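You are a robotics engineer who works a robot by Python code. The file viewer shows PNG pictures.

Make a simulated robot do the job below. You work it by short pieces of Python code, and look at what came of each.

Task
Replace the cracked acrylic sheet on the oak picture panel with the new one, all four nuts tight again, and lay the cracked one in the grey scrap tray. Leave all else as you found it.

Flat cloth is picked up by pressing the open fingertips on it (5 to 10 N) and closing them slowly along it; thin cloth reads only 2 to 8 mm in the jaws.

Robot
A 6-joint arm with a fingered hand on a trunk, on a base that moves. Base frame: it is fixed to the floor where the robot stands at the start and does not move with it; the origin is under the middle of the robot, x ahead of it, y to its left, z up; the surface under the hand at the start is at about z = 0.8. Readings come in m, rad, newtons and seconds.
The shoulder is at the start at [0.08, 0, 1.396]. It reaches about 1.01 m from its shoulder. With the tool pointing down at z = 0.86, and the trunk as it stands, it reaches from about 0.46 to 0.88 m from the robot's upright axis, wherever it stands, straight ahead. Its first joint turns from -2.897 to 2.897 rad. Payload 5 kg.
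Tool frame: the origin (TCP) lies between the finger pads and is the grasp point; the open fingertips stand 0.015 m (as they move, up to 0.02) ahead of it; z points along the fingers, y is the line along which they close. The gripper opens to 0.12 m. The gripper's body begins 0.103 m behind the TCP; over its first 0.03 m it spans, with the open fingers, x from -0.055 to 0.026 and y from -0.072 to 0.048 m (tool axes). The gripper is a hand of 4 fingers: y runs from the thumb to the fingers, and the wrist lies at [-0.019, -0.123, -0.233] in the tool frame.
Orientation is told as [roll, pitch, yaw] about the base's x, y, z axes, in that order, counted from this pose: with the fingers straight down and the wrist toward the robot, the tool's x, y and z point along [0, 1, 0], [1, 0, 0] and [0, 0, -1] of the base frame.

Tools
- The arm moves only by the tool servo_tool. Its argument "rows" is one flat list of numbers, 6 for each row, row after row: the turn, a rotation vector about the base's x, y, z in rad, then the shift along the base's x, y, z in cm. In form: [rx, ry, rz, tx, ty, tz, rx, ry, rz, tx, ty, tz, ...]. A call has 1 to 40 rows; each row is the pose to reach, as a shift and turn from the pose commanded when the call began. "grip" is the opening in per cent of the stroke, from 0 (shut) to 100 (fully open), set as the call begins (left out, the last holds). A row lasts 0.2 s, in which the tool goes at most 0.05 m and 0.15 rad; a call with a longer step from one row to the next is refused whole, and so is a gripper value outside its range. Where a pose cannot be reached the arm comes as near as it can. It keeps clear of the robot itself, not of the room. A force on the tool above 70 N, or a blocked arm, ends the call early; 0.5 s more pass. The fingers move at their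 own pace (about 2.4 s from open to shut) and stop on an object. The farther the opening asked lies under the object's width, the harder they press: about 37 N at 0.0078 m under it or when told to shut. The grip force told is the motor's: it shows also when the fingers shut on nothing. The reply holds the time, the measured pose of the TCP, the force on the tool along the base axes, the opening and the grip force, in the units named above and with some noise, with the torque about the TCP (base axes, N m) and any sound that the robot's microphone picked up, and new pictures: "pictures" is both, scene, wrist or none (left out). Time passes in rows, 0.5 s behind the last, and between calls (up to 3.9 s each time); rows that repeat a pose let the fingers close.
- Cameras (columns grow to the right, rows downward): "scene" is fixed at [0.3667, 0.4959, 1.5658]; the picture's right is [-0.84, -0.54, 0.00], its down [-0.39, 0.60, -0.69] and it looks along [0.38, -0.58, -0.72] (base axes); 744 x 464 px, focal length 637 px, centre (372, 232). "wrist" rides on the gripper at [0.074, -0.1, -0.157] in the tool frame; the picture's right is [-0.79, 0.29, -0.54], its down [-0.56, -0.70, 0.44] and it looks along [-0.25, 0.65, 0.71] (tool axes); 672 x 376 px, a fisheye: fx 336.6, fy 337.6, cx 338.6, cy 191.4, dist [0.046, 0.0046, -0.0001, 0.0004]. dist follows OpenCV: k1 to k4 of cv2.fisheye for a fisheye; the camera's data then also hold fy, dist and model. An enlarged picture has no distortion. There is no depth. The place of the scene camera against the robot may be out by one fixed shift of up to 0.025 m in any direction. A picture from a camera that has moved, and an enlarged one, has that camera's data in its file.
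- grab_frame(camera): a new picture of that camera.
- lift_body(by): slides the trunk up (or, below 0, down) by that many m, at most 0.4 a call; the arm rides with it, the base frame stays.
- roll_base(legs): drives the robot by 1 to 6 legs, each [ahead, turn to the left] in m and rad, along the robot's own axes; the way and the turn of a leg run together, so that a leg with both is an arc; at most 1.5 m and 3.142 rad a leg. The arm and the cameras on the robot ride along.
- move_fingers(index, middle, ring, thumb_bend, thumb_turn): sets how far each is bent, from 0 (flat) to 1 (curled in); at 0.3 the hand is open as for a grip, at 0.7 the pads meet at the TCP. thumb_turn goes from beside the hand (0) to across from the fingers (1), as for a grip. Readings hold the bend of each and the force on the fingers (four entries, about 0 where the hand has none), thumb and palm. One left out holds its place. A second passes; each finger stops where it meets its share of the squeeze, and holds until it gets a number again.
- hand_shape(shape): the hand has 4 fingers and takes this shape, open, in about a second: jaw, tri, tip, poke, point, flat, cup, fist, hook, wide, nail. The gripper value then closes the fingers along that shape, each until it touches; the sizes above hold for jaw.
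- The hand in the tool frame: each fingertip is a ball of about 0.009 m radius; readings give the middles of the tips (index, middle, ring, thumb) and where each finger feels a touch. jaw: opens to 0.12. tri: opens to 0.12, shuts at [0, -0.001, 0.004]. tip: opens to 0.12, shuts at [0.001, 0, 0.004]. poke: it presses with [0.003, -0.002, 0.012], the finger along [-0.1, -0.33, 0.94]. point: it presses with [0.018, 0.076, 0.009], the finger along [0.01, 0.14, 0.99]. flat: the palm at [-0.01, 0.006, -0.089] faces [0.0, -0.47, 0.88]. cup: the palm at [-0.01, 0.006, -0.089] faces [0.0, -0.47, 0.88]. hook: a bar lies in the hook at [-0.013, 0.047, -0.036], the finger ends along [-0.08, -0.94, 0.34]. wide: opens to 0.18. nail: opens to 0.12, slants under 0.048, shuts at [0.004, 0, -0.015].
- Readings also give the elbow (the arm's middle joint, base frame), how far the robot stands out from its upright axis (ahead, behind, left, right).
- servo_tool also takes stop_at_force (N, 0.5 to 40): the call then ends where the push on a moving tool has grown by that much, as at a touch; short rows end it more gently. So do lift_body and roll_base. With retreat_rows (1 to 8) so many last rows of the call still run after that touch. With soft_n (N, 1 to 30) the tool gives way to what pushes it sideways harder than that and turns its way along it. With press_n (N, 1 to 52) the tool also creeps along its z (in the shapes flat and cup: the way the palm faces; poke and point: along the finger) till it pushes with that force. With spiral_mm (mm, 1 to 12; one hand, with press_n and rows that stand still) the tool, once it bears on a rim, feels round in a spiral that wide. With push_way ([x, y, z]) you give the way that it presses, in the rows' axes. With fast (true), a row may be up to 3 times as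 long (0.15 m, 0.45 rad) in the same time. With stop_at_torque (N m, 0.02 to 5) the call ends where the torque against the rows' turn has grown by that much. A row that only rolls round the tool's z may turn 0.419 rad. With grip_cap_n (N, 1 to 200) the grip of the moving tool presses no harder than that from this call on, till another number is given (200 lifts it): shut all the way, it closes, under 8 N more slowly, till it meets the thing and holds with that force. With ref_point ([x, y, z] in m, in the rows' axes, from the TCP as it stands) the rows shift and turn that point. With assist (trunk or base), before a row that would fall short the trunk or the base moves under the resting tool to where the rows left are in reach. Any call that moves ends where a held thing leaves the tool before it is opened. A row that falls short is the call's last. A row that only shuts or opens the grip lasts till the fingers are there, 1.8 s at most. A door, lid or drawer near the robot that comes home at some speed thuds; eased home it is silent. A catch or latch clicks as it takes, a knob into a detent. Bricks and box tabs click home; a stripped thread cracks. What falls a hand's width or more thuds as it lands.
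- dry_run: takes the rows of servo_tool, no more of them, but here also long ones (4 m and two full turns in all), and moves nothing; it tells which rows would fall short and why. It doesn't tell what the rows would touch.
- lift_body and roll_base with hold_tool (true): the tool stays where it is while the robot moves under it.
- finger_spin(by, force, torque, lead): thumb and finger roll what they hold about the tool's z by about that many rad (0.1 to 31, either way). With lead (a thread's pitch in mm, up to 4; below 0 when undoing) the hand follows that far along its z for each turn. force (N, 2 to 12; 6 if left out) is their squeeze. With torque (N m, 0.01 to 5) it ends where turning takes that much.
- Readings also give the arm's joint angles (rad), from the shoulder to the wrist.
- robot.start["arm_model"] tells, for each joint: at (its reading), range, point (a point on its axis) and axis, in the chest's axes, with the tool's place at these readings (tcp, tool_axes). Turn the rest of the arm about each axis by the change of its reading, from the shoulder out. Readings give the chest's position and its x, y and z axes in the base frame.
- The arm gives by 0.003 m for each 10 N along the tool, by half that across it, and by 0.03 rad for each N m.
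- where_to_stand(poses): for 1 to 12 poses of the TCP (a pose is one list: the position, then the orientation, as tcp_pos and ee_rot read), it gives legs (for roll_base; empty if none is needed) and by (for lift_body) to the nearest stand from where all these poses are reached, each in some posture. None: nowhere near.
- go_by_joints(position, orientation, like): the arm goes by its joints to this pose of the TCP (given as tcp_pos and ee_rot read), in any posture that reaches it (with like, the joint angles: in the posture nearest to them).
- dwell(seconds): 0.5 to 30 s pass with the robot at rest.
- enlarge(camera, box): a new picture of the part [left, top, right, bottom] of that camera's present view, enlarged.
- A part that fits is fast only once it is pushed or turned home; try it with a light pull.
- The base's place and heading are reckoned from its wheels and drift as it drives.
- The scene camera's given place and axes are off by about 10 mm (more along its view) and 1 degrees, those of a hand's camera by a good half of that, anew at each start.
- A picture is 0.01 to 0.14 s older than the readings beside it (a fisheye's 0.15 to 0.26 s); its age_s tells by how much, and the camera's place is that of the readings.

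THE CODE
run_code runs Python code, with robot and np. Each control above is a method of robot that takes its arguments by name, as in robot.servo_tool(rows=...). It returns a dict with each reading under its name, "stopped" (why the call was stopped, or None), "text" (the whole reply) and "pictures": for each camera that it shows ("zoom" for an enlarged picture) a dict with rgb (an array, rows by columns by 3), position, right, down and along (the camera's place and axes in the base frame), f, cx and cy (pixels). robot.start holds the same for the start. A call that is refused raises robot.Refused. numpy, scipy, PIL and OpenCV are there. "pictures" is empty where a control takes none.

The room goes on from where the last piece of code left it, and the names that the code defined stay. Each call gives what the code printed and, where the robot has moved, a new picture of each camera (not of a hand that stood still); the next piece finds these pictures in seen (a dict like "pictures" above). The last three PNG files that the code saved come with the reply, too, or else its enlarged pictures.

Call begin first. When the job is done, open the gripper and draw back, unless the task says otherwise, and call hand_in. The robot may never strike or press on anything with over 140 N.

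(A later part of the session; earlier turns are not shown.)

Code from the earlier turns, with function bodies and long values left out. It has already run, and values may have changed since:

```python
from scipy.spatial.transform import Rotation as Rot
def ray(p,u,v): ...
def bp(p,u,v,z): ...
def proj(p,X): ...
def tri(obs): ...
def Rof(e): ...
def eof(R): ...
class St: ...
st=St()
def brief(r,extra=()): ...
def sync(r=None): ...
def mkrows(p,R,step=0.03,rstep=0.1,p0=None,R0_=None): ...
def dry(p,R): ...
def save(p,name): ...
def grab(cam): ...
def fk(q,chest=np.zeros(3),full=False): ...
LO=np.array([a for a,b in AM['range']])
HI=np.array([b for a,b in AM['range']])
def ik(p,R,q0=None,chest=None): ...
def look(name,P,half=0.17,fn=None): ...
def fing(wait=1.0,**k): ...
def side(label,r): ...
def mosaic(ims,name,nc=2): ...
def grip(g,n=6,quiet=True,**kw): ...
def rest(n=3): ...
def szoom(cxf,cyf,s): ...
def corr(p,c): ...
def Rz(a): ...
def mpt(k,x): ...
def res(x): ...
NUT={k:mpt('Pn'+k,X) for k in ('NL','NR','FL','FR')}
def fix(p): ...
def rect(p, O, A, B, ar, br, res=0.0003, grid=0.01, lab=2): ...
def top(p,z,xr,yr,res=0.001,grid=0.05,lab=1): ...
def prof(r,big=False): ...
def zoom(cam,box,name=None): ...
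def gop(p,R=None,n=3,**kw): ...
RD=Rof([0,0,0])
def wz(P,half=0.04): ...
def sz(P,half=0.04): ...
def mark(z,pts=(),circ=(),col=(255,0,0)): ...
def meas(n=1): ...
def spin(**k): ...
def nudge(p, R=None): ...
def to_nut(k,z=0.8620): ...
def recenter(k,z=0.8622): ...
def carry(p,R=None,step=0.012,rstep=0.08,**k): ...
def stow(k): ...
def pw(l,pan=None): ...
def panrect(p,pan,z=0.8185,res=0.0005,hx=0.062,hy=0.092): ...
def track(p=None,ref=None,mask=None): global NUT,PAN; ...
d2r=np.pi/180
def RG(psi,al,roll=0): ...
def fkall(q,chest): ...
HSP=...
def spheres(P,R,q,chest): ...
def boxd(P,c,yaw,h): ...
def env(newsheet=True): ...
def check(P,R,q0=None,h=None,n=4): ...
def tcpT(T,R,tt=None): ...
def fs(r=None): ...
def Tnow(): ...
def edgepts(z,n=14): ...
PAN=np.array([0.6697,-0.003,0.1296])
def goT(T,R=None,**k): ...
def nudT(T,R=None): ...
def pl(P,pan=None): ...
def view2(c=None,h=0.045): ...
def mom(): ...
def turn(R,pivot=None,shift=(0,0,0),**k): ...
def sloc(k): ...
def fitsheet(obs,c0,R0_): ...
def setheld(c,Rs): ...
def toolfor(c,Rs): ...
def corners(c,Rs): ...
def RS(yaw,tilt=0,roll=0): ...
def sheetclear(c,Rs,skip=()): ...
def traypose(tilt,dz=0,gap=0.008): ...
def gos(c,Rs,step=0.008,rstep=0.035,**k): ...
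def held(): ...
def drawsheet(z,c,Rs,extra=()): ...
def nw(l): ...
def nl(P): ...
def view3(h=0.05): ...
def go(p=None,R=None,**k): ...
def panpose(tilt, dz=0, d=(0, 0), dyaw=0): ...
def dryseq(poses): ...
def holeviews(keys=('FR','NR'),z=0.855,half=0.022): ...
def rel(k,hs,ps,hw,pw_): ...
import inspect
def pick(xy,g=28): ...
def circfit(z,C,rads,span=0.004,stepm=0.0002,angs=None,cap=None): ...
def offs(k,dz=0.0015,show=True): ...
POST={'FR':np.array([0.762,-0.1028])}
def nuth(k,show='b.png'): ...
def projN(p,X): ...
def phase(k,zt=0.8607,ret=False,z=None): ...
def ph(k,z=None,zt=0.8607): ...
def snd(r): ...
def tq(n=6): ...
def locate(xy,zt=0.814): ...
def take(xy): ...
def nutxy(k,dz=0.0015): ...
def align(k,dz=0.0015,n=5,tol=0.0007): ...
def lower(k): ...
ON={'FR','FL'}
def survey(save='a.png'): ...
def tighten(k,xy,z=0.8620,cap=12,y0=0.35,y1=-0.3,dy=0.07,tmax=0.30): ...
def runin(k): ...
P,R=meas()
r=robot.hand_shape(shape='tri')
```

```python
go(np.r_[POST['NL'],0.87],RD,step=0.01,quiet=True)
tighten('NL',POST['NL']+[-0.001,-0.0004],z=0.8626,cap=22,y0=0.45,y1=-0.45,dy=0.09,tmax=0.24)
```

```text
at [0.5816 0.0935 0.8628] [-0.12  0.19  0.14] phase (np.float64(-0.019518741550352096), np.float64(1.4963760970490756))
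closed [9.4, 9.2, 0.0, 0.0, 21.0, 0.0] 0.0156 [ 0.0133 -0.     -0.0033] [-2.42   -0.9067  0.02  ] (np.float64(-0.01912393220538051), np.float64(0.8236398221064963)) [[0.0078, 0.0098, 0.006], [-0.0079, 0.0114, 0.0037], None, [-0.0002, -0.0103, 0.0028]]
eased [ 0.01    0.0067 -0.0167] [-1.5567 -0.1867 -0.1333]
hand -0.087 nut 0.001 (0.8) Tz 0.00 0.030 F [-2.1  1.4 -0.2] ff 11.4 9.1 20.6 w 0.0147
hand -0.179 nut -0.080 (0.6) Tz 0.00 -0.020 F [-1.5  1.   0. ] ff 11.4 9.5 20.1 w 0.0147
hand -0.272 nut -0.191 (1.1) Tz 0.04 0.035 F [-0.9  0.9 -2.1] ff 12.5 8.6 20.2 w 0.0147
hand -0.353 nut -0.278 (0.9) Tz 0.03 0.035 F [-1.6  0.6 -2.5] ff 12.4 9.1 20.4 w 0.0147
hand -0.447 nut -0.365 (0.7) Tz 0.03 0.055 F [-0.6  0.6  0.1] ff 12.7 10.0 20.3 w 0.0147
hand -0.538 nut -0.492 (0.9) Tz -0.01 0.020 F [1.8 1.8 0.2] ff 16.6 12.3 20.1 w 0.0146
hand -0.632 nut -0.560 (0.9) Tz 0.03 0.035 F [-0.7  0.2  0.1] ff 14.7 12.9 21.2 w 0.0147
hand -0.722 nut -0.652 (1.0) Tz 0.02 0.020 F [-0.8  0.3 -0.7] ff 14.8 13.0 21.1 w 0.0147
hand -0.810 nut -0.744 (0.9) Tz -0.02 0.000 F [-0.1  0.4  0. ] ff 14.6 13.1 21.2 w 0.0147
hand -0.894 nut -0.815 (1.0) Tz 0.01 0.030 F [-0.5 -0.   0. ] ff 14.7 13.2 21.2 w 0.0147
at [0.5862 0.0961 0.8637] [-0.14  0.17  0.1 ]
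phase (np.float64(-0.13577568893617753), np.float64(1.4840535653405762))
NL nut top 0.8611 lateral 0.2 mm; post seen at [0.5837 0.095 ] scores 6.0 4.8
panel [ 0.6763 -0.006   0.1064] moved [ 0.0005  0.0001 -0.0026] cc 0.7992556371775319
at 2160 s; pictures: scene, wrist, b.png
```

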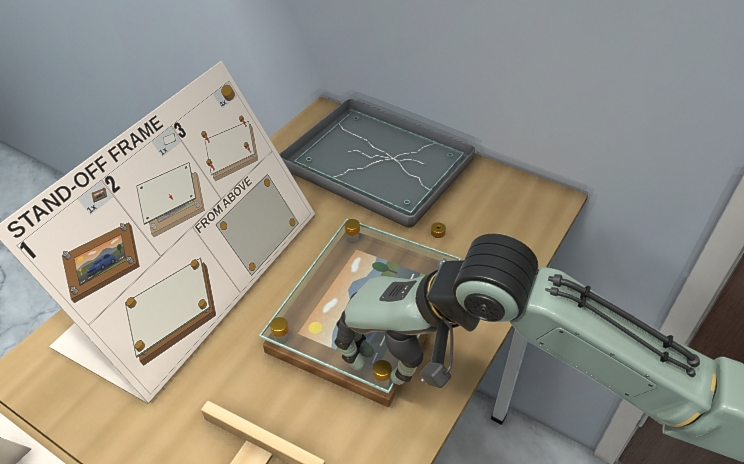

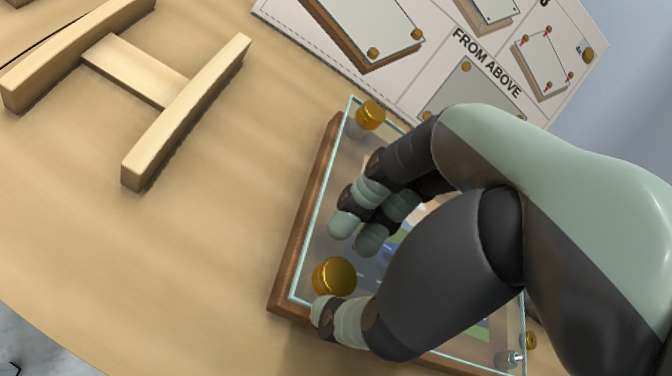

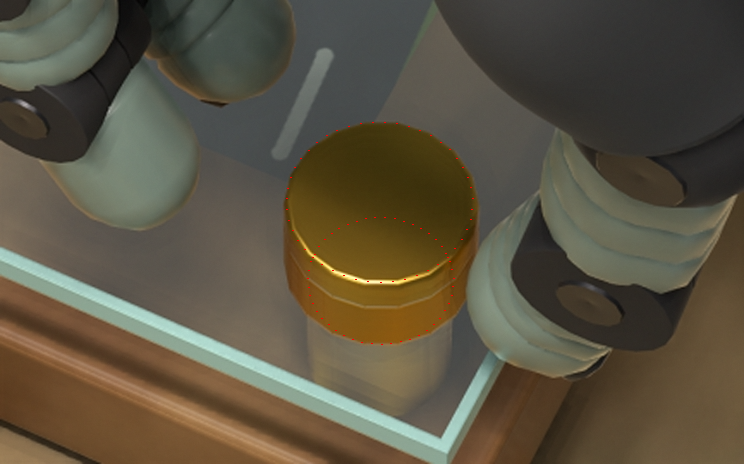

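```python
def stroke(k,z=0.8626,cap=22,y0=0.45,y1=-0.45,dy=0.09,tmax=0.24,off=(0,0)):
    xy=POST[k]+off;grip(30,2);R0=Rz(y0)@RD
    go(np.r_[xy,z+0.002],R0,rstep=0.12,quiet=True);nudge(np.r_[xy,z],R0)
    P,R=meas();pa=ph(k)
    r=grip(0,8,grip_cap_n=cap);snd(r);T,F=tq(2);print('at',P,'closed',st.last['finger forces'],st.last['width'],F.round(1))
    if np.linalg.norm(F[:2])>1.5: go(st.p+np.r_[F[:2]*0.0003,0],quiet=True,hold=1)
    last=pa[0];tot=0;per=2*np.pi/18;log=[];Tm=0
    for yaw in np.arange(y0-dy,y1-1e-6,-dy):
        r=go(st.p,Rz(yaw)@RD,quiet=True);snd(r);T0=r['wrist_torque'][2];T,F=tq(2);p=ph(k);tot+=(p[0]-last+per/2)%per-per/2;last=p[0]
        t=(2*T[2]+T0)/3;Tm=max(Tm,t);ff=st.last['finger forces']
        print('  hand %.2f nut %.2f (%.1f) Tz %.3f'%(st.last['ee_rot'][2]-y0,tot,p[1],t),'F',F.round(1),'ff',ff[0],ff[1],ff[4])
        if t>tmax or np.linalg.norm(F[:2])>4 or st.last['width']<0.010 or (Tm>0.15 and t<Tm-0.08): break
        if np.linalg.norm(F[:2])>1.5: go(st.p+np.r_[F[:2]*0.0002,0],quiet=True)
    if Tm>0.1: go(st.p,Rz(yaw+0.05)@RD,quiet=True)
    r=grip(30,5);snd(r);p=ph(k);tot+=(p[0]-last+per/2)%per-per/2
    go(st.p+[0,0,0.002],quiet=True)
    print('stroke: nut turned %.2f, peak %.3f'%(tot,Tm));return tot,Tm
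for i in range(4):
    a,t=stroke('NL',off=np.array([-0.001,-0.0004]))
    if t>0.2: break
recenter('NL',z=0.8645);nuth('NL')
```

```text
at [0.5834 0.0956 0.8621] closed [8.2, 7.0, 0.0, 0.1, 15.0, 0.1] 0.0146 [-0.4 -0.8  0. ]
  hand -0.08 nut -0.12 (0.9) Tz 0.013 F [-0.5 -0.6  0.3] ff 10.9 8.3 17.6
  hand -0.18 nut -0.21 (1.0) Tz 0.037 F [ 0.1 -0.9  0.2] ff 11.9 10.5 18.7
  hand -0.26 nut -0.28 (0.8) Tz 0.003 F [ 1.4 -1.9  0.6] ff 10.8 10.6 20.0
  hand -0.35 nut -0.37 (1.1) Tz 0.017 F [-0.2 -0.6  0.6] ff 11.2 10.0 20.5
  hand -0.45 nut -0.46 (0.9) Tz 0.030 F [-2.2 -1.3  0.4] ff 10.6 10.0 21.4
  hand -0.53 nut -0.56 (0.9) Tz 0.030 F [-0.7  0.1  0.1] ff 11.3 9.7 20.3
  hand -0.63 nut -0.66 (0.9) Tz 0.010 F [-0.5  0.   0.2] ff 11.5 10.0 20.1
  hand -0.72 nut -0.75 (0.9) Tz 0.013 F [ 0.6 -1.5  0.1] ff 10.2 8.6 14.6
  hand -0.80 nut -0.83 (1.0) Tz 0.023 F [ 0.1 -0.   0.2] ff 10.1 8.0 14.8
  hand -0.90 nut -0.94 (0.8) Tz 0.020 F [-0.2  0.3  0.6] ff 10.5 8.5 15.3
stroke: nut turned -0.93, peak 0.037
at [0.5831 0.0949 0.8634] closed [7.2, 9.5, 0.0, 0.0, 14.2, 0.0] 0.0151 [ 0.5  0.5 -0.2]
  hand -0.09 nut -0.02 (1.2) Tz 0.013 F [-0.4  2.3 -0.2] ff 10.4 10.2 19.1
  hand -0.18 nut -0.07 (0.9) Tz 0.033 F [-0.3  0.3  0.2] ff 7.2 8.3 14.0
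  hand -0.27 nut -0.18 (1.3) Tz 0.020 F [-0.8 -0.1 -0.1] ff 7.4 7.8 13.5
  hand -0.35 nut -0.32 (0.9) Tz 0.040 F [ 0.3 -1.3 -0.1] ff 8.1 8.8 13.8
  hand -0.45 nut -0.38 (1.0) Tz 0.003 F [ 0.9 -2.3  0.1] ff 10.7 15.2 19.7
  hand -0.53 nut -0.42 (1.0) Tz -0.003 F [-0.2 -0.9  0.3] ff 8.5 10.2 13.3
  hand -0.63 nut -0.55 (0.9) Tz 0.007 F [-0.6 -1.1  0.2] ff 8.6 9.8 13.4
  hand -0.72 nut -0.65 (1.0) Tz 0.023 F [-0.5 -0.  -0.1] ff 8.8 8.8 13.8
  hand -0.81 nut -0.72 (1.1) Tz -0.007 F [-0.4 -0.7 -0.1] ff 8.8 11.0 14.5
  hand -0.90 nut -0.81 (1.2) Tz 0.053 F [-1.1 -0.8 -0.3] ff 7.0 8.6 13.5
stroke: nut turned -0.82, peak 0.053
at [0.5835 0.0955 0.8624] closed [8.2, 7.1, 0.0, 0.0, 14.1, 0.0] 0.0138 [0.5 0.2 0.2]
  hand -0.09 nut -0.10 (0.9) Tz 0.023 F [ 2.8 -0.   0.7] ff 13.8 10.8 19.3
  hand -0.18 nut -0.23 (1.0) Tz 0.010 F [ 0.3  0.  -0. ] ff 11.1 7.5 15.1
  hand -0.27 nut -0.33 (0.9) Tz 0.007 F [ 1.  -2.   0.2] ff 9.3 8.4 14.3
  hand -0.36 nut -0.40 (0.9) Tz 0.013 F [0.1 0.3 0.3] ff 10.3 7.1 15.3
  hand -0.45 nut -0.48 (0.9) Tz 0.030 F [-0.4  0.1  0.2] ff 10.1 7.1 15.4
  hand -0.54 nut -0.58 (0.9) Tz 0.007 F [-0.1  0.1  0. ] ff 10.1 7.4 15.4
  hand -0.63 nut -0.67 (0.8) Tz 0.027 F [ 0.1 -0.3  0.2] ff 10.1 6.2 14.7
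  hand -0.72 nut -0.74 (0.8) Tz 0.023 F [0.1 0.  0. ] ff 10.4 6.7 15.0
  hand -0.81 nut -0.85 (0.7) Tz -0.003 F [ 1.4 -2.6  0.1] ff 14.6 12.1 20.1
  hand -0.90 nut -0.94 (0.9) Tz 0.020 F [-0.6 -0.   0.1] ff 12.6 8.9 15.5
stroke: nut turned -0.96, peak 0.030
at [0.5827 0.0943 0.8634] closed [7.7, 9.1, 0.0, 0.0, 16.2, 0.0] 0.0153 [ 0.5 -1.1  0. ]
  hand -0.09 nut -0.09 (0.7) Tz 0.013 F [-0.1 -1.7  0.2] ff 9.8 14.0 20.0
  hand -0.18 nut -0.20 (0.7) Tz 0.047 F [-0.5 -0.7  0.3] ff 9.2 10.9 20.0
  hand -0.27 nut -0.26 (0.6) Tz 0.033 F [ 1.1 -2.1  0.7] ff 9.8 12.2 19.7
  hand -0.35 nut -0.35 (0.7) Tz 0.050 F [-2.1 -1.7  1.3] ff 9.2 11.0 20.8
  hand -0.44 nut -0.44 (0.6) Tz 0.057 F [-2.2 -1.4  0.4] ff 9.4 11.1 20.4
  hand -0.53 nut -0.53 (0.6) Tz 0.063 F [0.  0.2 1. ] ff 10.5 10.9 19.4
  hand -0.62 nut -0.61 (0.6) Tz 0.067 F [-0.7  0.2  2.7] ff 10.5 11.2 19.9
  hand -0.71 nut -0.66 (0.7) Tz 0.107 F [-2.1 -1.8  0.6] ff 13.6 18.3 22.1
  hand -0.80 nut -0.73 (0.6) Tz 0.103 F [-1.4 -2.2  1. ] ff 13.5 18.2 21.8
  hand -0.89 nut -0.80 (0.7) Tz 0.117 F [-2.4 -1.9  0.3] ff 12.0 15.7 22.2
stroke: nut turned -0.82, peak 0.117
at [0.5862 0.0946 0.8645] [ 0.35  0.16 -0.04]
NL nut top 0.8606 lateral 0.3 mm; post seen at [0.5842 0.0956] scores 6.1 4.8
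at 2278 s; pictures: scene, wrist, b.png
```

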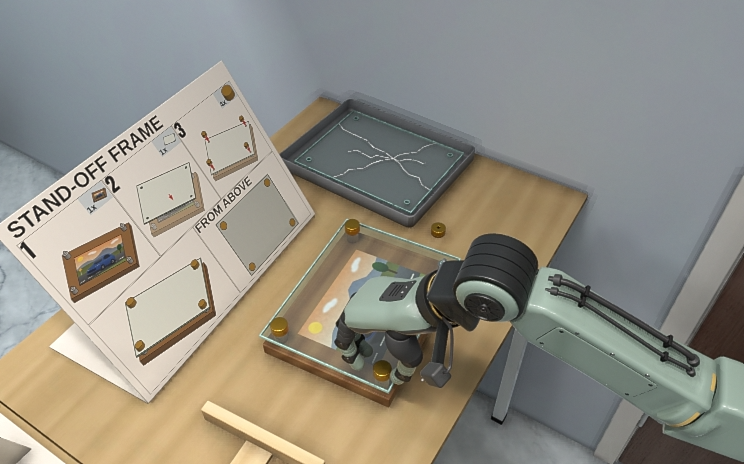

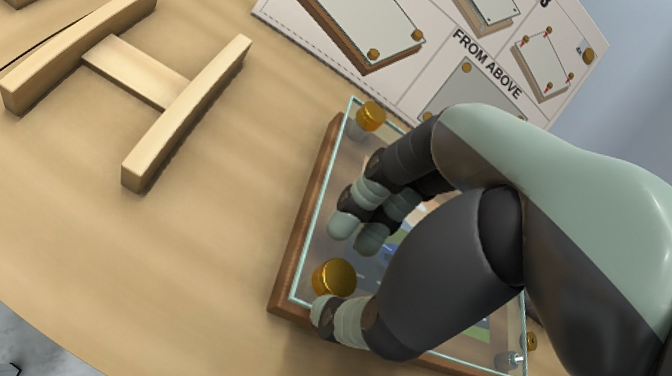

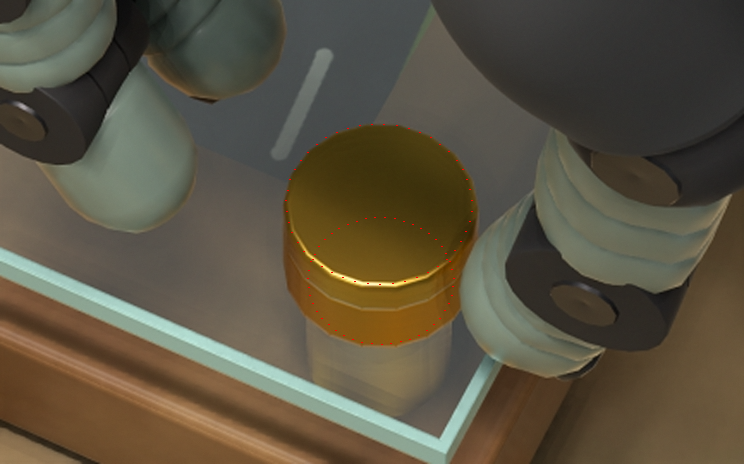

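```python
for i in range(2):
    a,t=stroke('NL',off=np.array([-0.001,-0.0004]),y0=0.35,y1=-0.35,dy=0.07,tmax=0.25,cap=24)
    if t>0.235: break
recenter('NL',z=0.8645);nuth('NL')
```

```text
at [0.5833 0.0953 0.8629] closed [10.3, 12.5, 0.1, 0.1, 21.8, 0.0] 0.0146 [-1.2  0.5  0. ]
  hand -0.06 nut 0.01 (0.8) Tz 0.053 F [-2.   2.2 -0.1] ff 11.1 11.9 21.6
  hand -0.13 nut -0.00 (1.0) Tz 0.107 F [-0.4  0.   0.1] ff 12.5 11.5 21.5
  hand -0.20 nut -0.04 (1.1) Tz 0.113 F [-0.  -0.4  0.1] ff 13.0 11.2 21.3
  hand -0.27 nut -0.13 (0.9) Tz 0.147 F [ 0.2 -0.8  0.1] ff 12.8 10.3 20.1
  hand -0.34 nut -0.20 (0.8) Tz 0.163 F [-0.9 -0.8 -0.2] ff 13.5 10.5 21.5
  hand -0.42 nut -0.26 (1.1) Tz 0.173 F [-0.6 -0.4  0.1] ff 13.8 10.5 21.3
  hand -0.48 nut -0.33 (0.6) Tz 0.190 F [ 0.3  0.6 -0.1] ff 15.6 11.3 21.0
  hand -0.55 nut -0.36 (0.8) Tz 0.120 F [1.6 2.9 0.1] ff 11.8 15.1 20.5
  hand -0.62 nut -0.37 (0.5) Tz 0.007 F [1.1 4.6 0.4] ff 8.9 16.2 22.5
stroke: nut turned -0.37, peak 0.190
at [0.5824 0.0946 0.8619] closed [7.7, 6.4, 0.0, 0.0, 14.3, 0.0] 0.0156 [-0.7  0.3 -0.1]
  hand -0.07 nut -0.01 (0.4) Tz 0.077 F [-1.2 -0.2 -0. ] ff 11.7 9.7 20.7
  hand -0.13 nut 0.01 (0.8) Tz 0.117 F [-1.9  2.   0.1] ff 12.8 9.7 21.2
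  hand -0.20 nut -0.01 (1.1) Tz 0.177 F [-0.3 -1.1  0.2] ff 13.5 13.2 21.0
  hand -0.27 nut -0.07 (1.1) Tz 0.197 F [-0.6 -0.8  0.1] ff 13.7 12.2 21.2
  hand -0.34 nut -0.14 (1.0) Tz 0.243 F [-0.8 -0.1  0.3] ff 14.1 12.1 21.3
  hand -0.41 nut -0.20 (1.2) Tz 0.250 F [-0.9 -0.6  0.2] ff 11.9 11.3 20.5
  hand -0.48 nut -0.25 (1.0) Tz 0.230 F [-1.8 -1.1 -0. ] ff 12.0 11.9 22.0
  hand -0.55 nut -0.27 (1.0) Tz 0.253 F [-0.6 -0.8  0.1] ff 13.6 11.4 20.9
stroke: nut turned -0.27, peak 0.253
at [0.5871 0.0952 0.8643] [-0.12 -0.14 -0.44]
NL nut top 0.8608 lateral 0.5 mm; post seen at [0.5842 0.0957] scores 6.1 4.8
at 2332 s; pictures: scene, wrist, b.png
```

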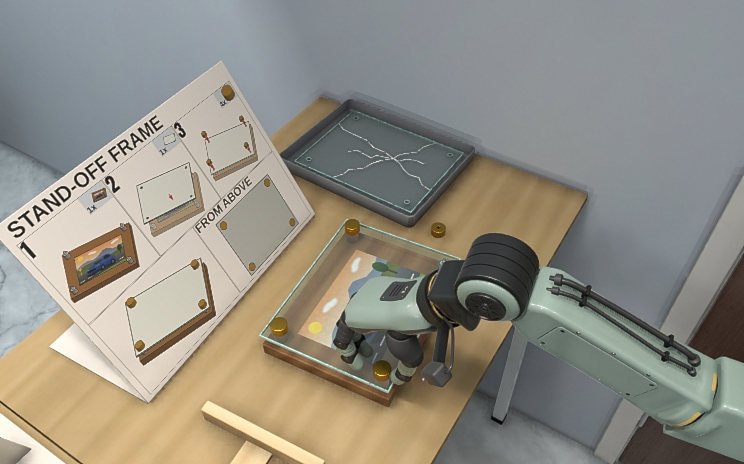

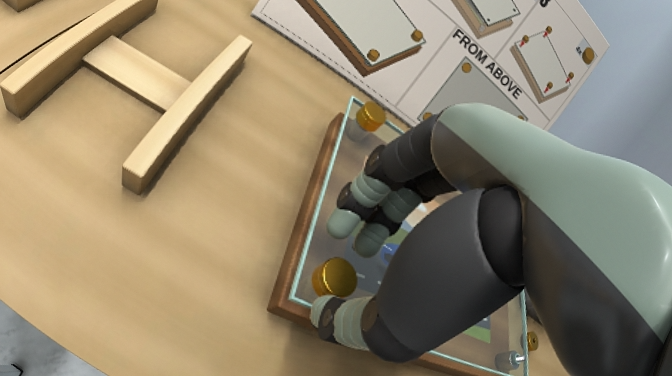

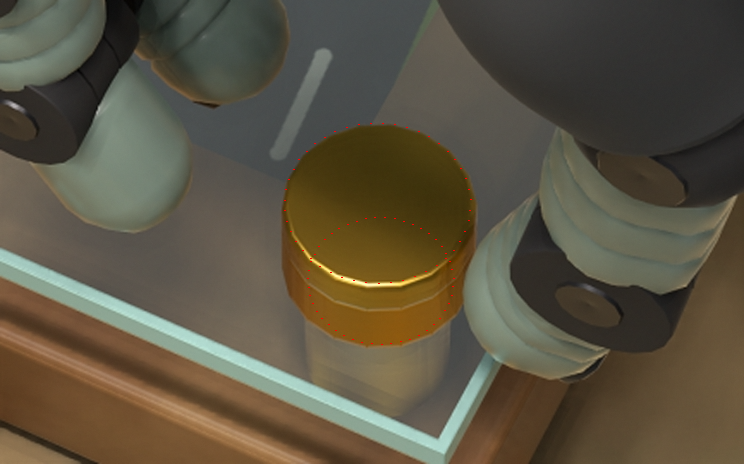

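```python
go(st.p+[0,0,0.03],step=0.006,quiet=True,grip=30)
go([0.62,-0.05,0.90],RD,quiet=True);go([0.66,-0.21,0.90],RD,quiet=True)
ON.add('NL');survey('a.png')
go(np.r_[POST['FR'],0.90],RD,quiet=True);go(np.r_[POST['FR'],0.87],RD,step=0.01,quiet=True)
for i in range(2):
    a,t=stroke('FR',off=np.array([-0.001,-0.0004]),y0=0.35,y1=-0.35,dy=0.07,tmax=0.25,cap=24)
    if t>0.235: break
recenter('FR',z=0.8645);nuth('FR')
```

```text
panel [ 0.676  -0.0061  0.1066] moved [-0.0003 -0.0001  0.0002] cc 0.9952641704137332
FL [0.7436 0.112 ] [-0.0003  0.0002] 6.050202
FR [ 0.7672 -0.1066] [-0.0001  0.0003] 6.300649
NL [0.5842 0.095 ] [-0.0006  0.0002] 6.389338
NR [ 0.608  -0.1234] [-0.0002  0.0006] 6.0061674
at [ 0.766  -0.1075  0.862 ] closed [12.2, 9.2, 0.0, 0.1, 24.1, 0.0] 0.0136 [-3.1 -1.2  0.2]
  hand -0.07 nut -0.01 (0.6) Tz 0.063 F [-2.6  1.8  0.1] ff 14.7 10.3 23.8
  hand -0.13 nut -0.01 (0.9) Tz 0.120 F [-1.8  2.  -0. ] ff 14.7 9.7 22.3
  hand -0.20 nut -0.06 (1.0) Tz 0.107 F [-3.  -0.1  0.3] ff 13.8 11.3 23.6
  hand -0.27 nut -0.08 (0.7) Tz 0.127 F [-0.3 -0.5  0.1] ff 15.8 11.6 22.2
  hand -0.34 nut -0.13 (1.1) Tz 0.190 F [-0.4  0.6  0.1] ff 15.9 11.7 22.3
  hand -0.41 nut -0.19 (0.8) Tz 0.223 F [-0.6  2.1 -0.1] ff 16.7 11.4 22.5
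  hand -0.48 nut -0.24 (0.8) Tz 0.210 F [-0.3  0.6 -0. ] ff 15.5 12.4 22.3
  hand -0.55 nut -0.29 (0.9) Tz 0.247 F [ 1.1  2.3 -0.2] ff 17.4 12.6 22.2
  hand -0.62 nut -0.33 (0.8) Tz 0.263 F [ 2.4  2.1 -0.2] ff 17.7 12.9 22.0
stroke: nut turned -0.34, peak 0.263
at [ 0.7673 -0.1065  0.8625] [-0.26  0.09 -0.03]
FR nut top 0.8607 lateral 0.1 mm; post seen at [ 0.7682 -0.1069] scores 5.3 5.4
at 2370 s; pictures: scene, wrist, a.png, b.png
```

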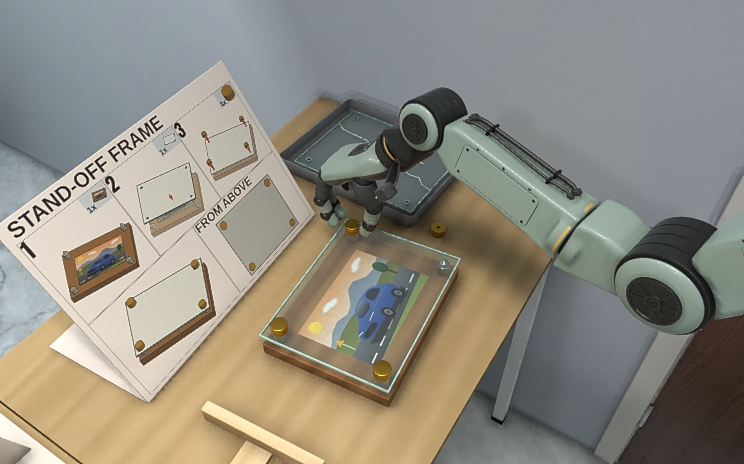

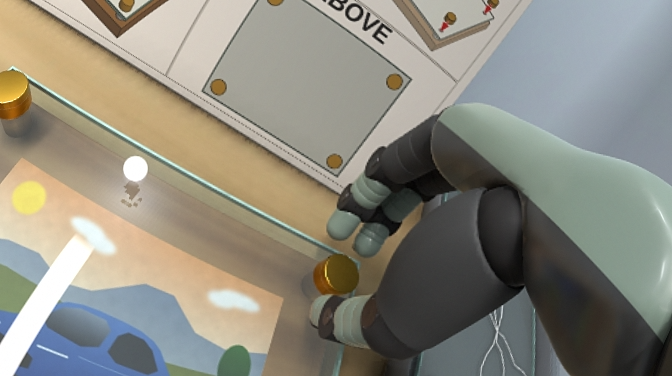

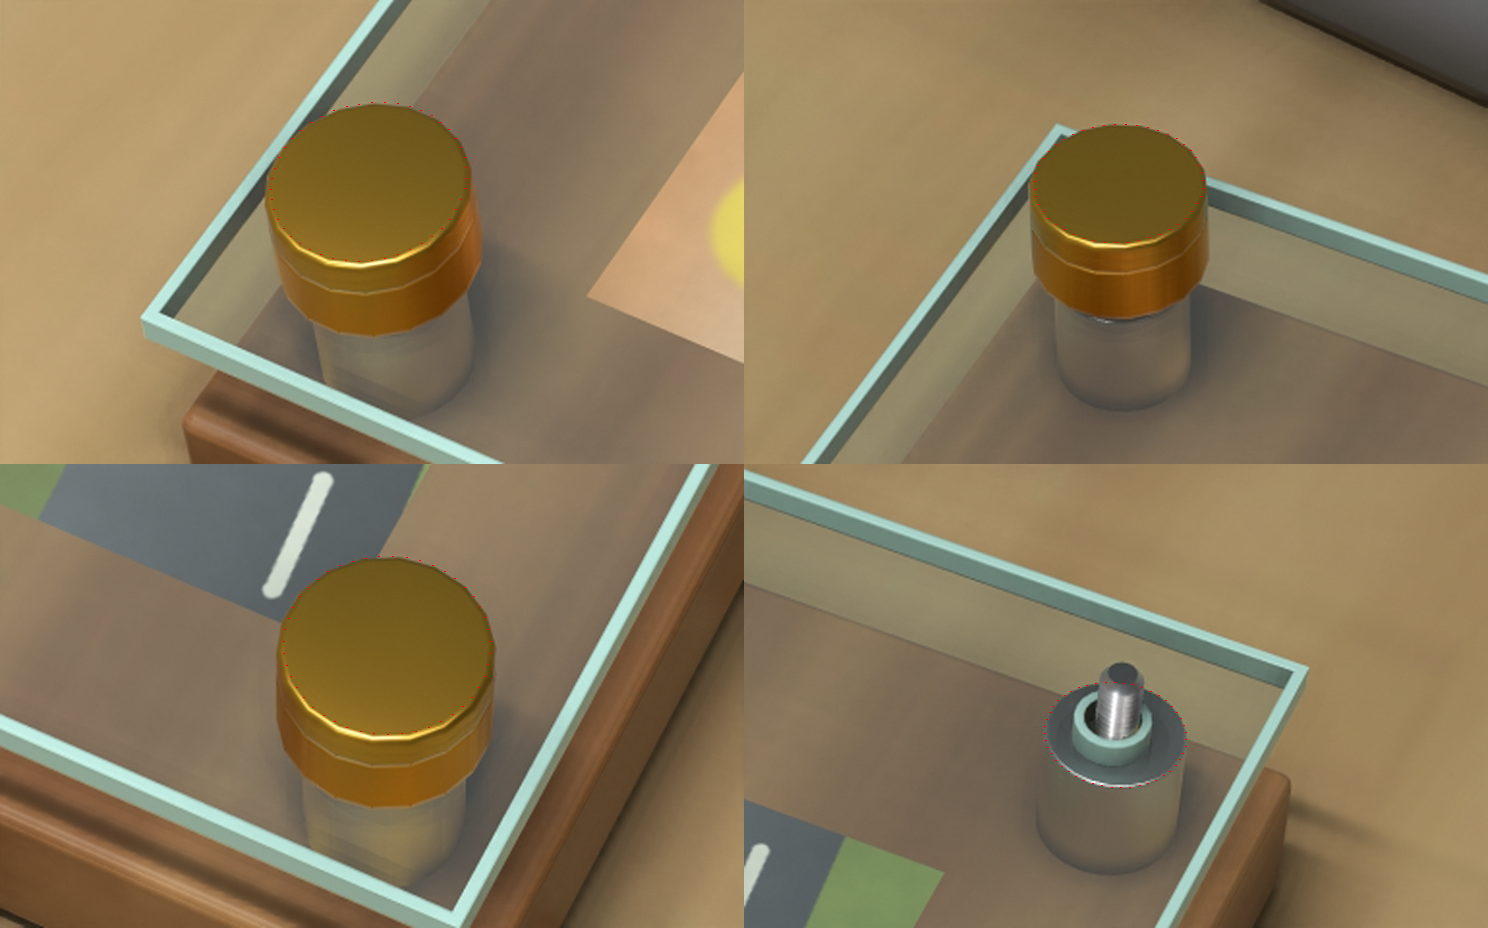

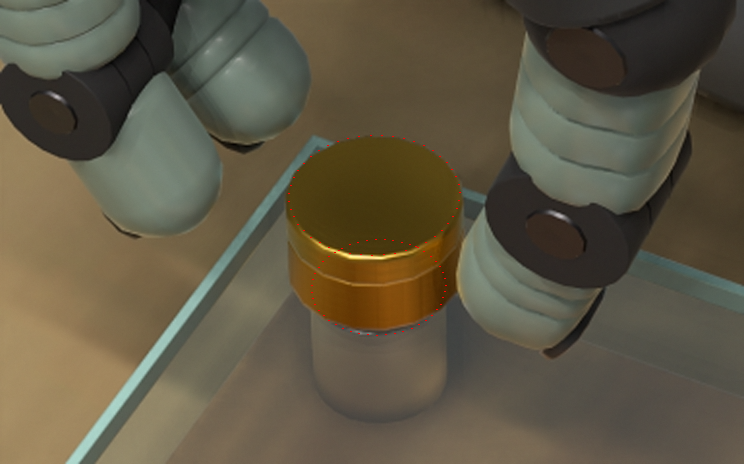

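```python
go(st.p+[0,0,0.03],step=0.006,quiet=True,grip=30)
go([0.70,-0.16,0.92],RD,quiet=True)
r=robot.hand_shape(shape='tip');st.last=r;grip(30,8)
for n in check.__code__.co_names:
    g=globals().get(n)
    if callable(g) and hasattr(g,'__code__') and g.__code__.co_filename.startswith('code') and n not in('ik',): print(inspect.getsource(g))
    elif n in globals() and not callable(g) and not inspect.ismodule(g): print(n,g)
```

```text
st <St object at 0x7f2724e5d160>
at 2377 s; pictures: scene, wrist
```

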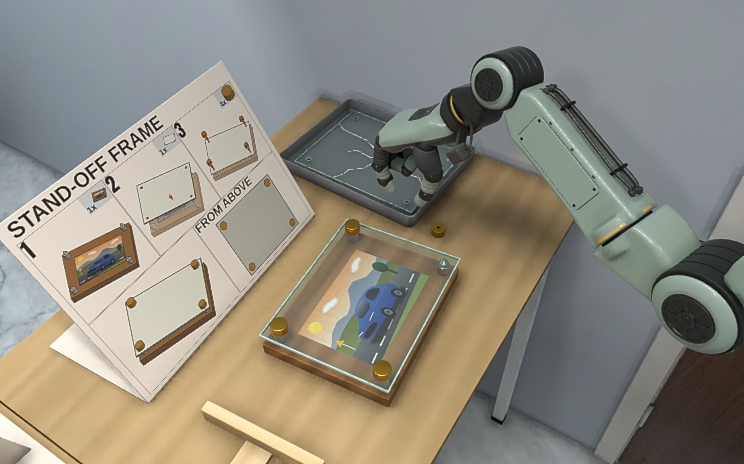

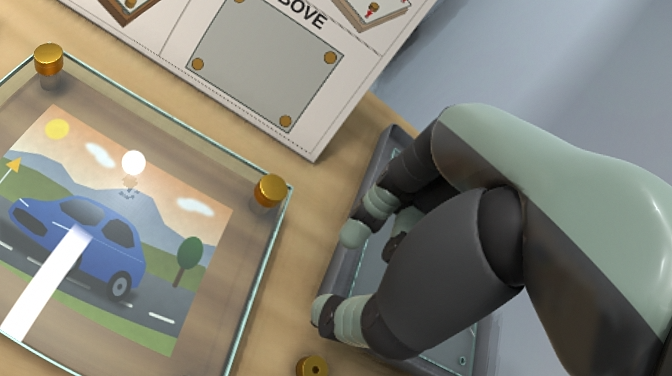

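```python
print(HSP,LO,HI,st.last['joint angles'],st.last['chest position'])
def env2():
    E=env();E.pop('nuts');E.pop('nut4')
    E['sheet']=([PAN[0],PAN[1],0.8445],PAN[2],[0.1,0.13,0.002])
    for k in NUT:E['post'+k]=([NUT[k][0],NUT[k][1],0.843],0,[0.012,0.012,0.018])
    return E
def RL(psi,al): # lean toward the camera side (+al) about the pinch axis
    return Rz(psi*d2r)@Rot.from_rotvec([-al*d2r,0,0]).as_matrix()@RD
print(RL(0,55)@np.array([0.074,-0.1,-0.157]))
def TL(C,R): return np.array(C)-R@np.array([0,0,0.004])
def clear(P,R,q0=None,h=1.40,skip=()):
    chest=np.array([0,0,h]);q,e,m=ik(P,R,q0,chest);S=spheres(P,R,q,chest);L=[]
    for k,(c,r) in S.items():
        if k in skip: continue
        for b,(bc,yw,hh) in E2.items(): L.append((round((boxd(c,bc,yw,np.array(hh))-r)*1000),k,b))
    L.sort();return q,e,m,L
E2=env2()
for xy,psi in (((0.57,-0.27),-20),((0.58,-0.27),-10),((0.58,-0.28),-30),((0.60,-0.29),-25),((0.56,-0.24),0)):
    print(xy,psi)
    for al in (55,-35):
        R=RL(psi,al);q,e,m,L=clear(TL([*xy,0.812],R),R)
        print('  ',al,q.round(2),'%.4f %.2f'%(e,m),L[:6])
```

```text
{'thIP': ([0, -37, -21], 11), 'thMCP': ([0, -45, -60], 13), 'thProx': ([0, -38, -95], 18), 'heel': ([-18, -58, -138], 20), 'heelR': ([-40, -55, -140], 15), 'flange': ([-19, -70, -162], 34), 'j6': ([-19, -92, -182], 33), 'cam': ([74, -105, -163], 22), 'camarm': ([40, -90, -165], 12), 'palmR': ([-42, 0, -108], 16), 'palmL': ([8, 0, -108], 16)} [-2.8623 -1.1519  0.      0.0349 -2.8623 -2.0071 -3.002 ] [2.8623 2.1642 0.     2.5656 2.8623 2.0071 3.002 ] [0.347, 0.419, 0.0, 1.576, 0.215, -1.375, -0.33] [0.0005, 0.0002, 1.4047]
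[-0.1     0.1711  0.0294]
(0.57, -0.27) -20
   55 [ 0.13  0.15  0.    1.41 -1.04 -1.11  0.14] 0.0000 0.90 [(15, 'thIP', 'table'), (25, 'cam', 'table'), (26, 'palmL', 'sheet'), (27, 'cam', 'sheet'), (28, 'palmL', 'postNR'), (32, 'cam', 'panel')]
   -35 [ 0.85  0.28  0.    1.33  0.8  -1.29 -0.4 ] 0.0000 0.72 [(21, 'thIP', 'table'), (28, 'j5a', 'wall'), (49, 'j5b', 'wall'), (51, 'thMCP', 'table'), (64, 'j6', 'wall'), (64, 'palmR', 'table')]
(0.58, -0.27) -10
   55 [ 0.16  0.09  0.    1.49 -0.96 -0.94 -0.01] 0.0000 1.07 [(15, 'thIP', 'table'), (22, 'palmL', 'sheet'), (24, 'palmL', 'postNR'), (25, 'cam', 'table'), (36, 'thMCP', 'table'), (37, 'thProx', 'sheet')]
   -35 [ 0.85  0.4   0.    1.16  0.84 -1.37 -0.56] 0.0000 0.63 [(1, 'j5a', 'wall'), (20, 'j5b', 'wall'), (21, 'thIP', 'table'), (43, 'j6', 'wall'), (45, 'fore6', 'wall'), (49, 'flange', 'wall')]
(0.58, -0.28) -30
   55 [ 0.12  0.28  0.    1.23 -1.09 -1.24  0.29] 0.0000 0.76 [(-18, 'cam', 'sheet'), (1, 'cam', 'panel'), (14, 'camarm', 'postNR'), (15, 'thIP', 'table'), (18, 'camarm', 'sheet'), (21, 'cam', 'postNR')]
   -35 [ 0.83  0.23  0.    1.4   0.74 -1.17 -0.23] 0.0000 0.84 [(21, 'thIP', 'table'), (47, 'j5a', 'wall'), (51, 'thMCP', 'table'), (64, 'palmR', 'table'), (69, 'palmR', 'wall'), (70, 'j5b', 'wall')]
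(0.6, -0.29) -25
   55 [ 0.15  0.29  0.    1.22 -1.07 -1.14  0.23] 0.0000 0.86 [(-19, 'cam', 'sheet'), (1, 'cam', 'panel'), (7, 'camarm', 'postNR'), (11, 'cam', 'postNR'), (15, 'thIP', 'table'), (18, 'camarm', 'sheet')]
   -35 [ 0.83  0.33  0.    1.26  0.78 -1.19 -0.33] 0.0000 0.81 [(21, 'thIP', 'table'), (22, 'j5a', 'wall'), (44, 'j5b', 'wall'), (51, 'thMCP', 'table'), (55, 'flange', 'wall'), (55, 'j6', 'wall')]
(0.56, -0.24) 0
   55 [ 0.16 -0.04  0.    1.65 -0.85 -0.82 -0.16] 0.0000 0.92 [(15, 'thIP', 'table'), (22, 'palmL', 'postNR'), (22, 'palmL', 'sheet'), (30, 'cam', 'table'), (36, 'thMCP', 'table'), (38, 'palmL', 'panel')]
   -35 [ 0.83  0.39  0.    1.17  0.86 -1.49 -0.66] 0.0000 0.51 [(8, 'j5a', 'wall'), (21, 'thIP', 'table'), (27, 'j5b', 'wall'), (50, 'fore6', 'wall'), (51, 'thMCP', 'table'), (55, 'j6', 'wall')]
at 2377 s; pictures: none, as the robot has not moved
```

```python
xy=np.array([0.6655,-0.216]);R4=RL(35,0)
go(np.r_[xy,0.90],R4,quiet=True);go(np.r_[xy,0.85],R4,step=0.012,quiet=True)
a,b=locate(xy);xy=(a+b)/2 if np.linalg.norm(a-b)<0.0025 else a
go(np.r_[xy,0.826],R4,step=0.006,quiet=True,grip=28,stop_at_force=3)
nudge(np.r_[xy,0.824],R4)
r=go(np.r_[xy,0.810],step=0.002,stop_at_force=1.5,quiet=True)
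P,R=meas();print('touch',P,st.mF,xy);st.p,st.R=P,R
mark(wz(np.r_[xy,0.81],0.04),[],[(np.r_[xy,0.814],0.012)]).save('a.png')
mark(sz(np.r_[xy,0.81],0.045),[],[(np.r_[xy,0.814],0.012)]).save('b.png')
```

```text
wrist [ 0.6667 -0.2156  0.814 ] 5.4769955 scene [ 0.6657 -0.2164  0.814 ] 5.012183
t 2384.8 stop stopped in row 6: the force on the tool changed by as much as was asked; the commanded pose now lies on the row's line, as far along as the tool got pos [0.667, -0.2156, 0.8156] rot [0.002, -0.001, 0.613] F [-0.9, 1.0, -0.3] T [-0.03, 0.0, 0.03] w 0.0327 g 0.0 ff [2.0, 0.0, 0.0, 0.0, 0.2, 0.1]
   | touch: [[-0.0045, 0.0415, -0.0221], -, -, -]
   | joints allow a turn about the tool's z of: [2.793, -0.524]
   | stopped in row 6: the force on the tool changed by as much as was asked; the commanded pose now lies on the row's line, as far along as the tool got
touch [ 0.667  -0.2155  0.8156] [-1.12  0.6   0.61] [ 0.6662 -0.216 ]
at 2385 s; pictures: scene, wrist, a.png, b.png
```

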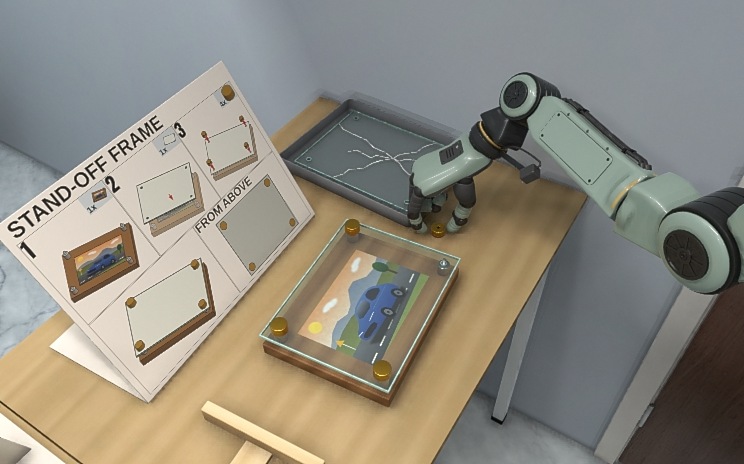

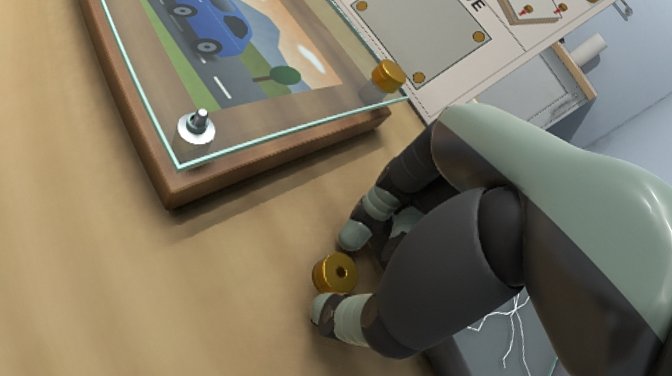

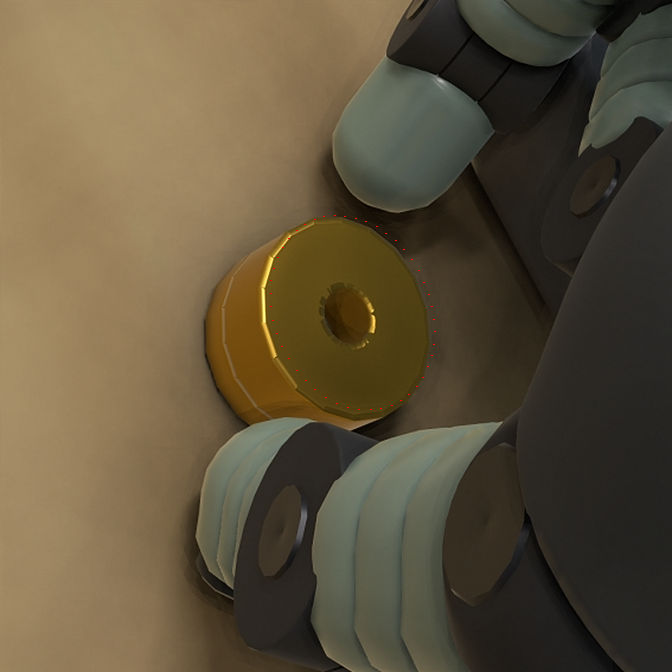

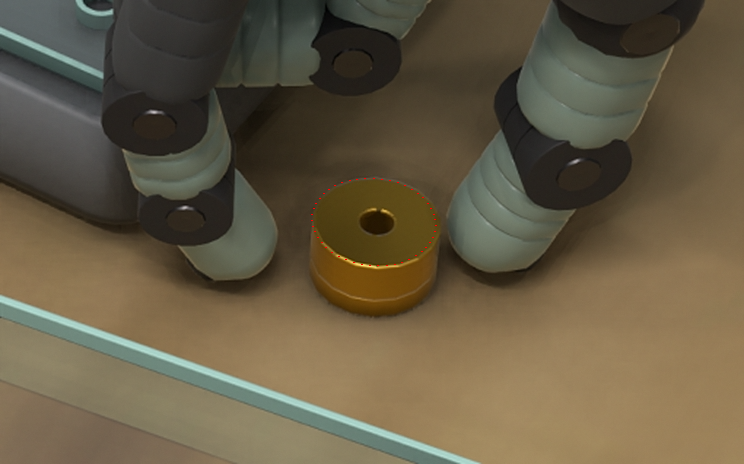

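```python
r=grip(0,10,grip_cap_n=8);snd(r)
carry(st.p+[-0.002,0,0.010],step=0.003)
P,R=meas();print(P,st.mF,st.last['finger forces'],st.last['width'],st.last['touch'])
assert st.last['width']>0.017 and st.last['finger forces'][0]>4
carry([0.645,-0.22,0.835],step=0.006)
FS=np.array([0.568,-0.27]);PSI=-20
carry(np.r_[FS,0.833],RL(PSI,0),step=0.008)
nudge(np.r_[FS,0.824],RL(PSI,0))
r=go(np.r_[FS,0.810],step=0.002,stop_at_force=1.5,quiet=True)
P,R=meas();print(P,st.mF)
r=grip(28,5);snd(r)
go(st.p+[0,0,0.03],step=0.005,quiet=True)
a,b=locate(FS)
mark(wz(np.r_[FS,0.81],0.04),[],[(np.r_[a,0.814],0.012)]).save('a.png')
```

```text
[ 0.6641 -0.2158  0.8264] [-0.36 -0.07 -0.7 ] [8.0, 0.0, 0.1, 0.1, 7.9, 0.0] 0.0195 [[0.0006, 0.0119, 0.0049], None, None, [0.0, -0.013, 0.0037]]
t 2396.6 stop stopped in row 6: the force on the tool changed by as much as was asked; the commanded pose now lies on the row's line, as far along as the tool got pos [0.5705, -0.2721, 0.8155] rot [0.0, 0.003, -0.353] F [0.5, 0.5, 0.8] T [-0.03, 0.0, 0.0] w 0.0193 g 8.1 ff [8.1, 0.1, 0.0, 0.0, 7.6, 0.0]
   | touch: [[0.0017, 0.0122, 0.0055], -, -, [0.0007, -0.0114, 0.0041]]
   | joints allow a turn about the tool's z of: [2.618, -2.094]
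   | stopped in row 6: the force on the tool changed by as much as was asked; the commanded pose now lies on the row's line, as far along as the tool got
[ 0.5706 -0.2721  0.8155] [-0.28 -0.54  0.53]
t 2400.7 stop stopped in row 4: the held thing left the tool; the commanded pose is now the measured one pos [0.5698, -0.2713, 0.8225] rot [0.0, 0.004, -0.353] F [-0.2, -0.1, -0.1] T [-0.01, 0.03, -0.01] w 0.0301 g 0.0 ff [0.0, 0.0, 0.0, 0.0, 0.0, 0.0]
   | joints allow a turn about the tool's z of: [2.793, -2.094]
   | stopped in row 4: the held thing left the tool; the commanded pose is now the measured one
wrist [ 0.5716 -0.2664  0.814 ] 3.9758897 scene [ 0.566  -0.2704  0.814 ] 2.573558
at 2401 s; pictures: scene, wrist, a.png
```

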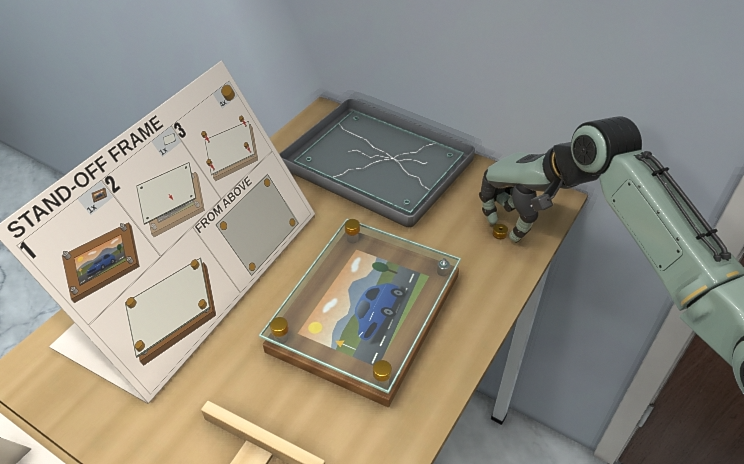

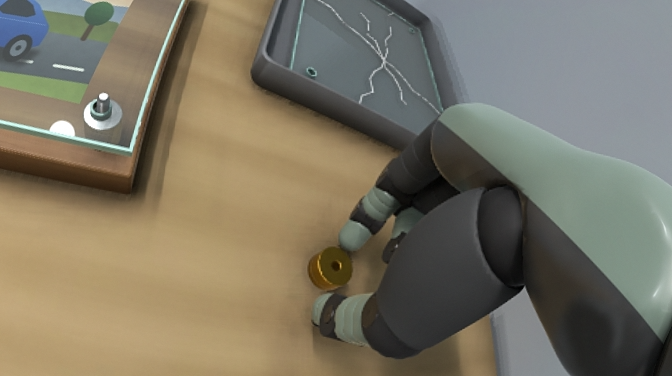

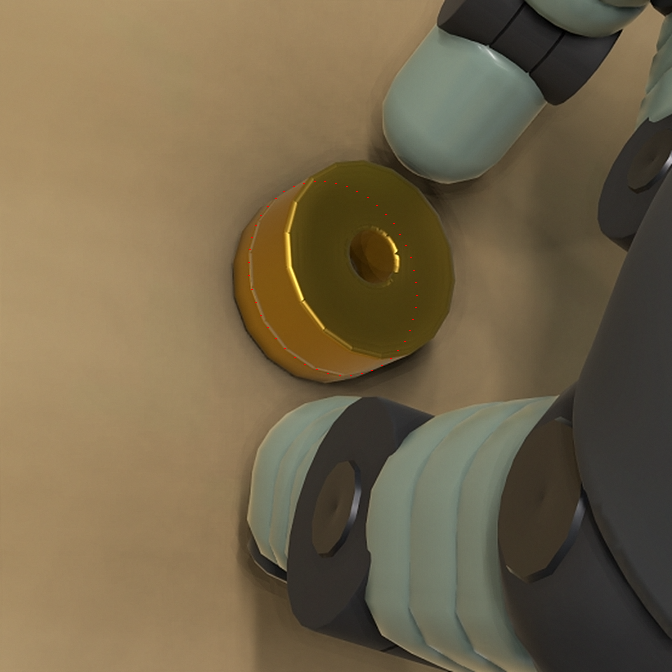

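```python
sync();go(st.p+[0,0,0.03],step=0.005,quiet=True,grip=34)
a,b=locate(np.array([0.575,-0.273]))
mark(wz(np.r_[a,0.81],0.04),[],[(np.r_[a,0.814],0.012)]).save('a.png')
mark(sz(np.r_[a,0.81],0.04),[],[(np.r_[b,0.814],0.012)]).save('b.png')
for psi in (-20,-17):
  for al in (55,-35):
    R=RL(psi,al);q,e,m,L=clear(TL([*a,0.812],R),R);print('  ',psi,al,q.round(2),'%.4f %.2f'%(e,m),L[:5])
dryseq([(np.r_[a,0.85],RL(-19,55)),(TL([*a,0.812],RL(-19,55)),RL(-19,55)),(np.r_[a,0.83],RL(-19,-35)),(TL([*a,0.812],RL(-19,-35)),RL(-19,-35))])
```

```text
wrist [ 0.5764 -0.2722  0.814 ] 4.509136 scene [ 0.575  -0.2696  0.814 ] 5.180808
   -20 55 [ 0.13  0.17  0.    1.39 -1.04 -1.1   0.15] 0.0000 0.90 [(15, 'thIP', 'table'), (21, 'cam', 'sheet'), (25, 'cam', 'table'), (26, 'cam', 'panel'), (28, 'palmL', 'sheet')]
   -20 -35 [ 0.85  0.3   0.    1.31  0.8  -1.28 -0.4 ] 0.0000 0.73 [(21, 'thIP', 'table'), (26, 'j5a', 'wall'), (47, 'j5b', 'wall'), (51, 'thMCP', 'table'), (61, 'j6', 'wall')]
   -17 55 [ 0.14  0.14  0.    1.43 -1.02 -1.06  0.1 ] 0.0000 0.95 [(15, 'thIP', 'table'), (25, 'cam', 'table'), (26, 'palmL', 'sheet'), (29, 'palmL', 'postNR'), (32, 'cam', 'sheet')]
   -17 -35 [ 0.85  0.33  0.    1.27  0.82 -1.31 -0.45] 0.0000 0.70 [(17, 'j5a', 'wall'), (21, 'thIP', 'table'), (38, 'j5b', 'wall'), (51, 'thMCP', 'table'), (55, 'j6', 'wall')]
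every row is in reach
fingertips at the last pose, as now bent (base frame): [[0.603, -0.281, 0.812], [0.557, -0.311, 0.856], [0.546, -0.333, 0.851], [0.547, -0.263, 0.812]]
at 2402 s; pictures: scene, wrist, a.png, b.png
```

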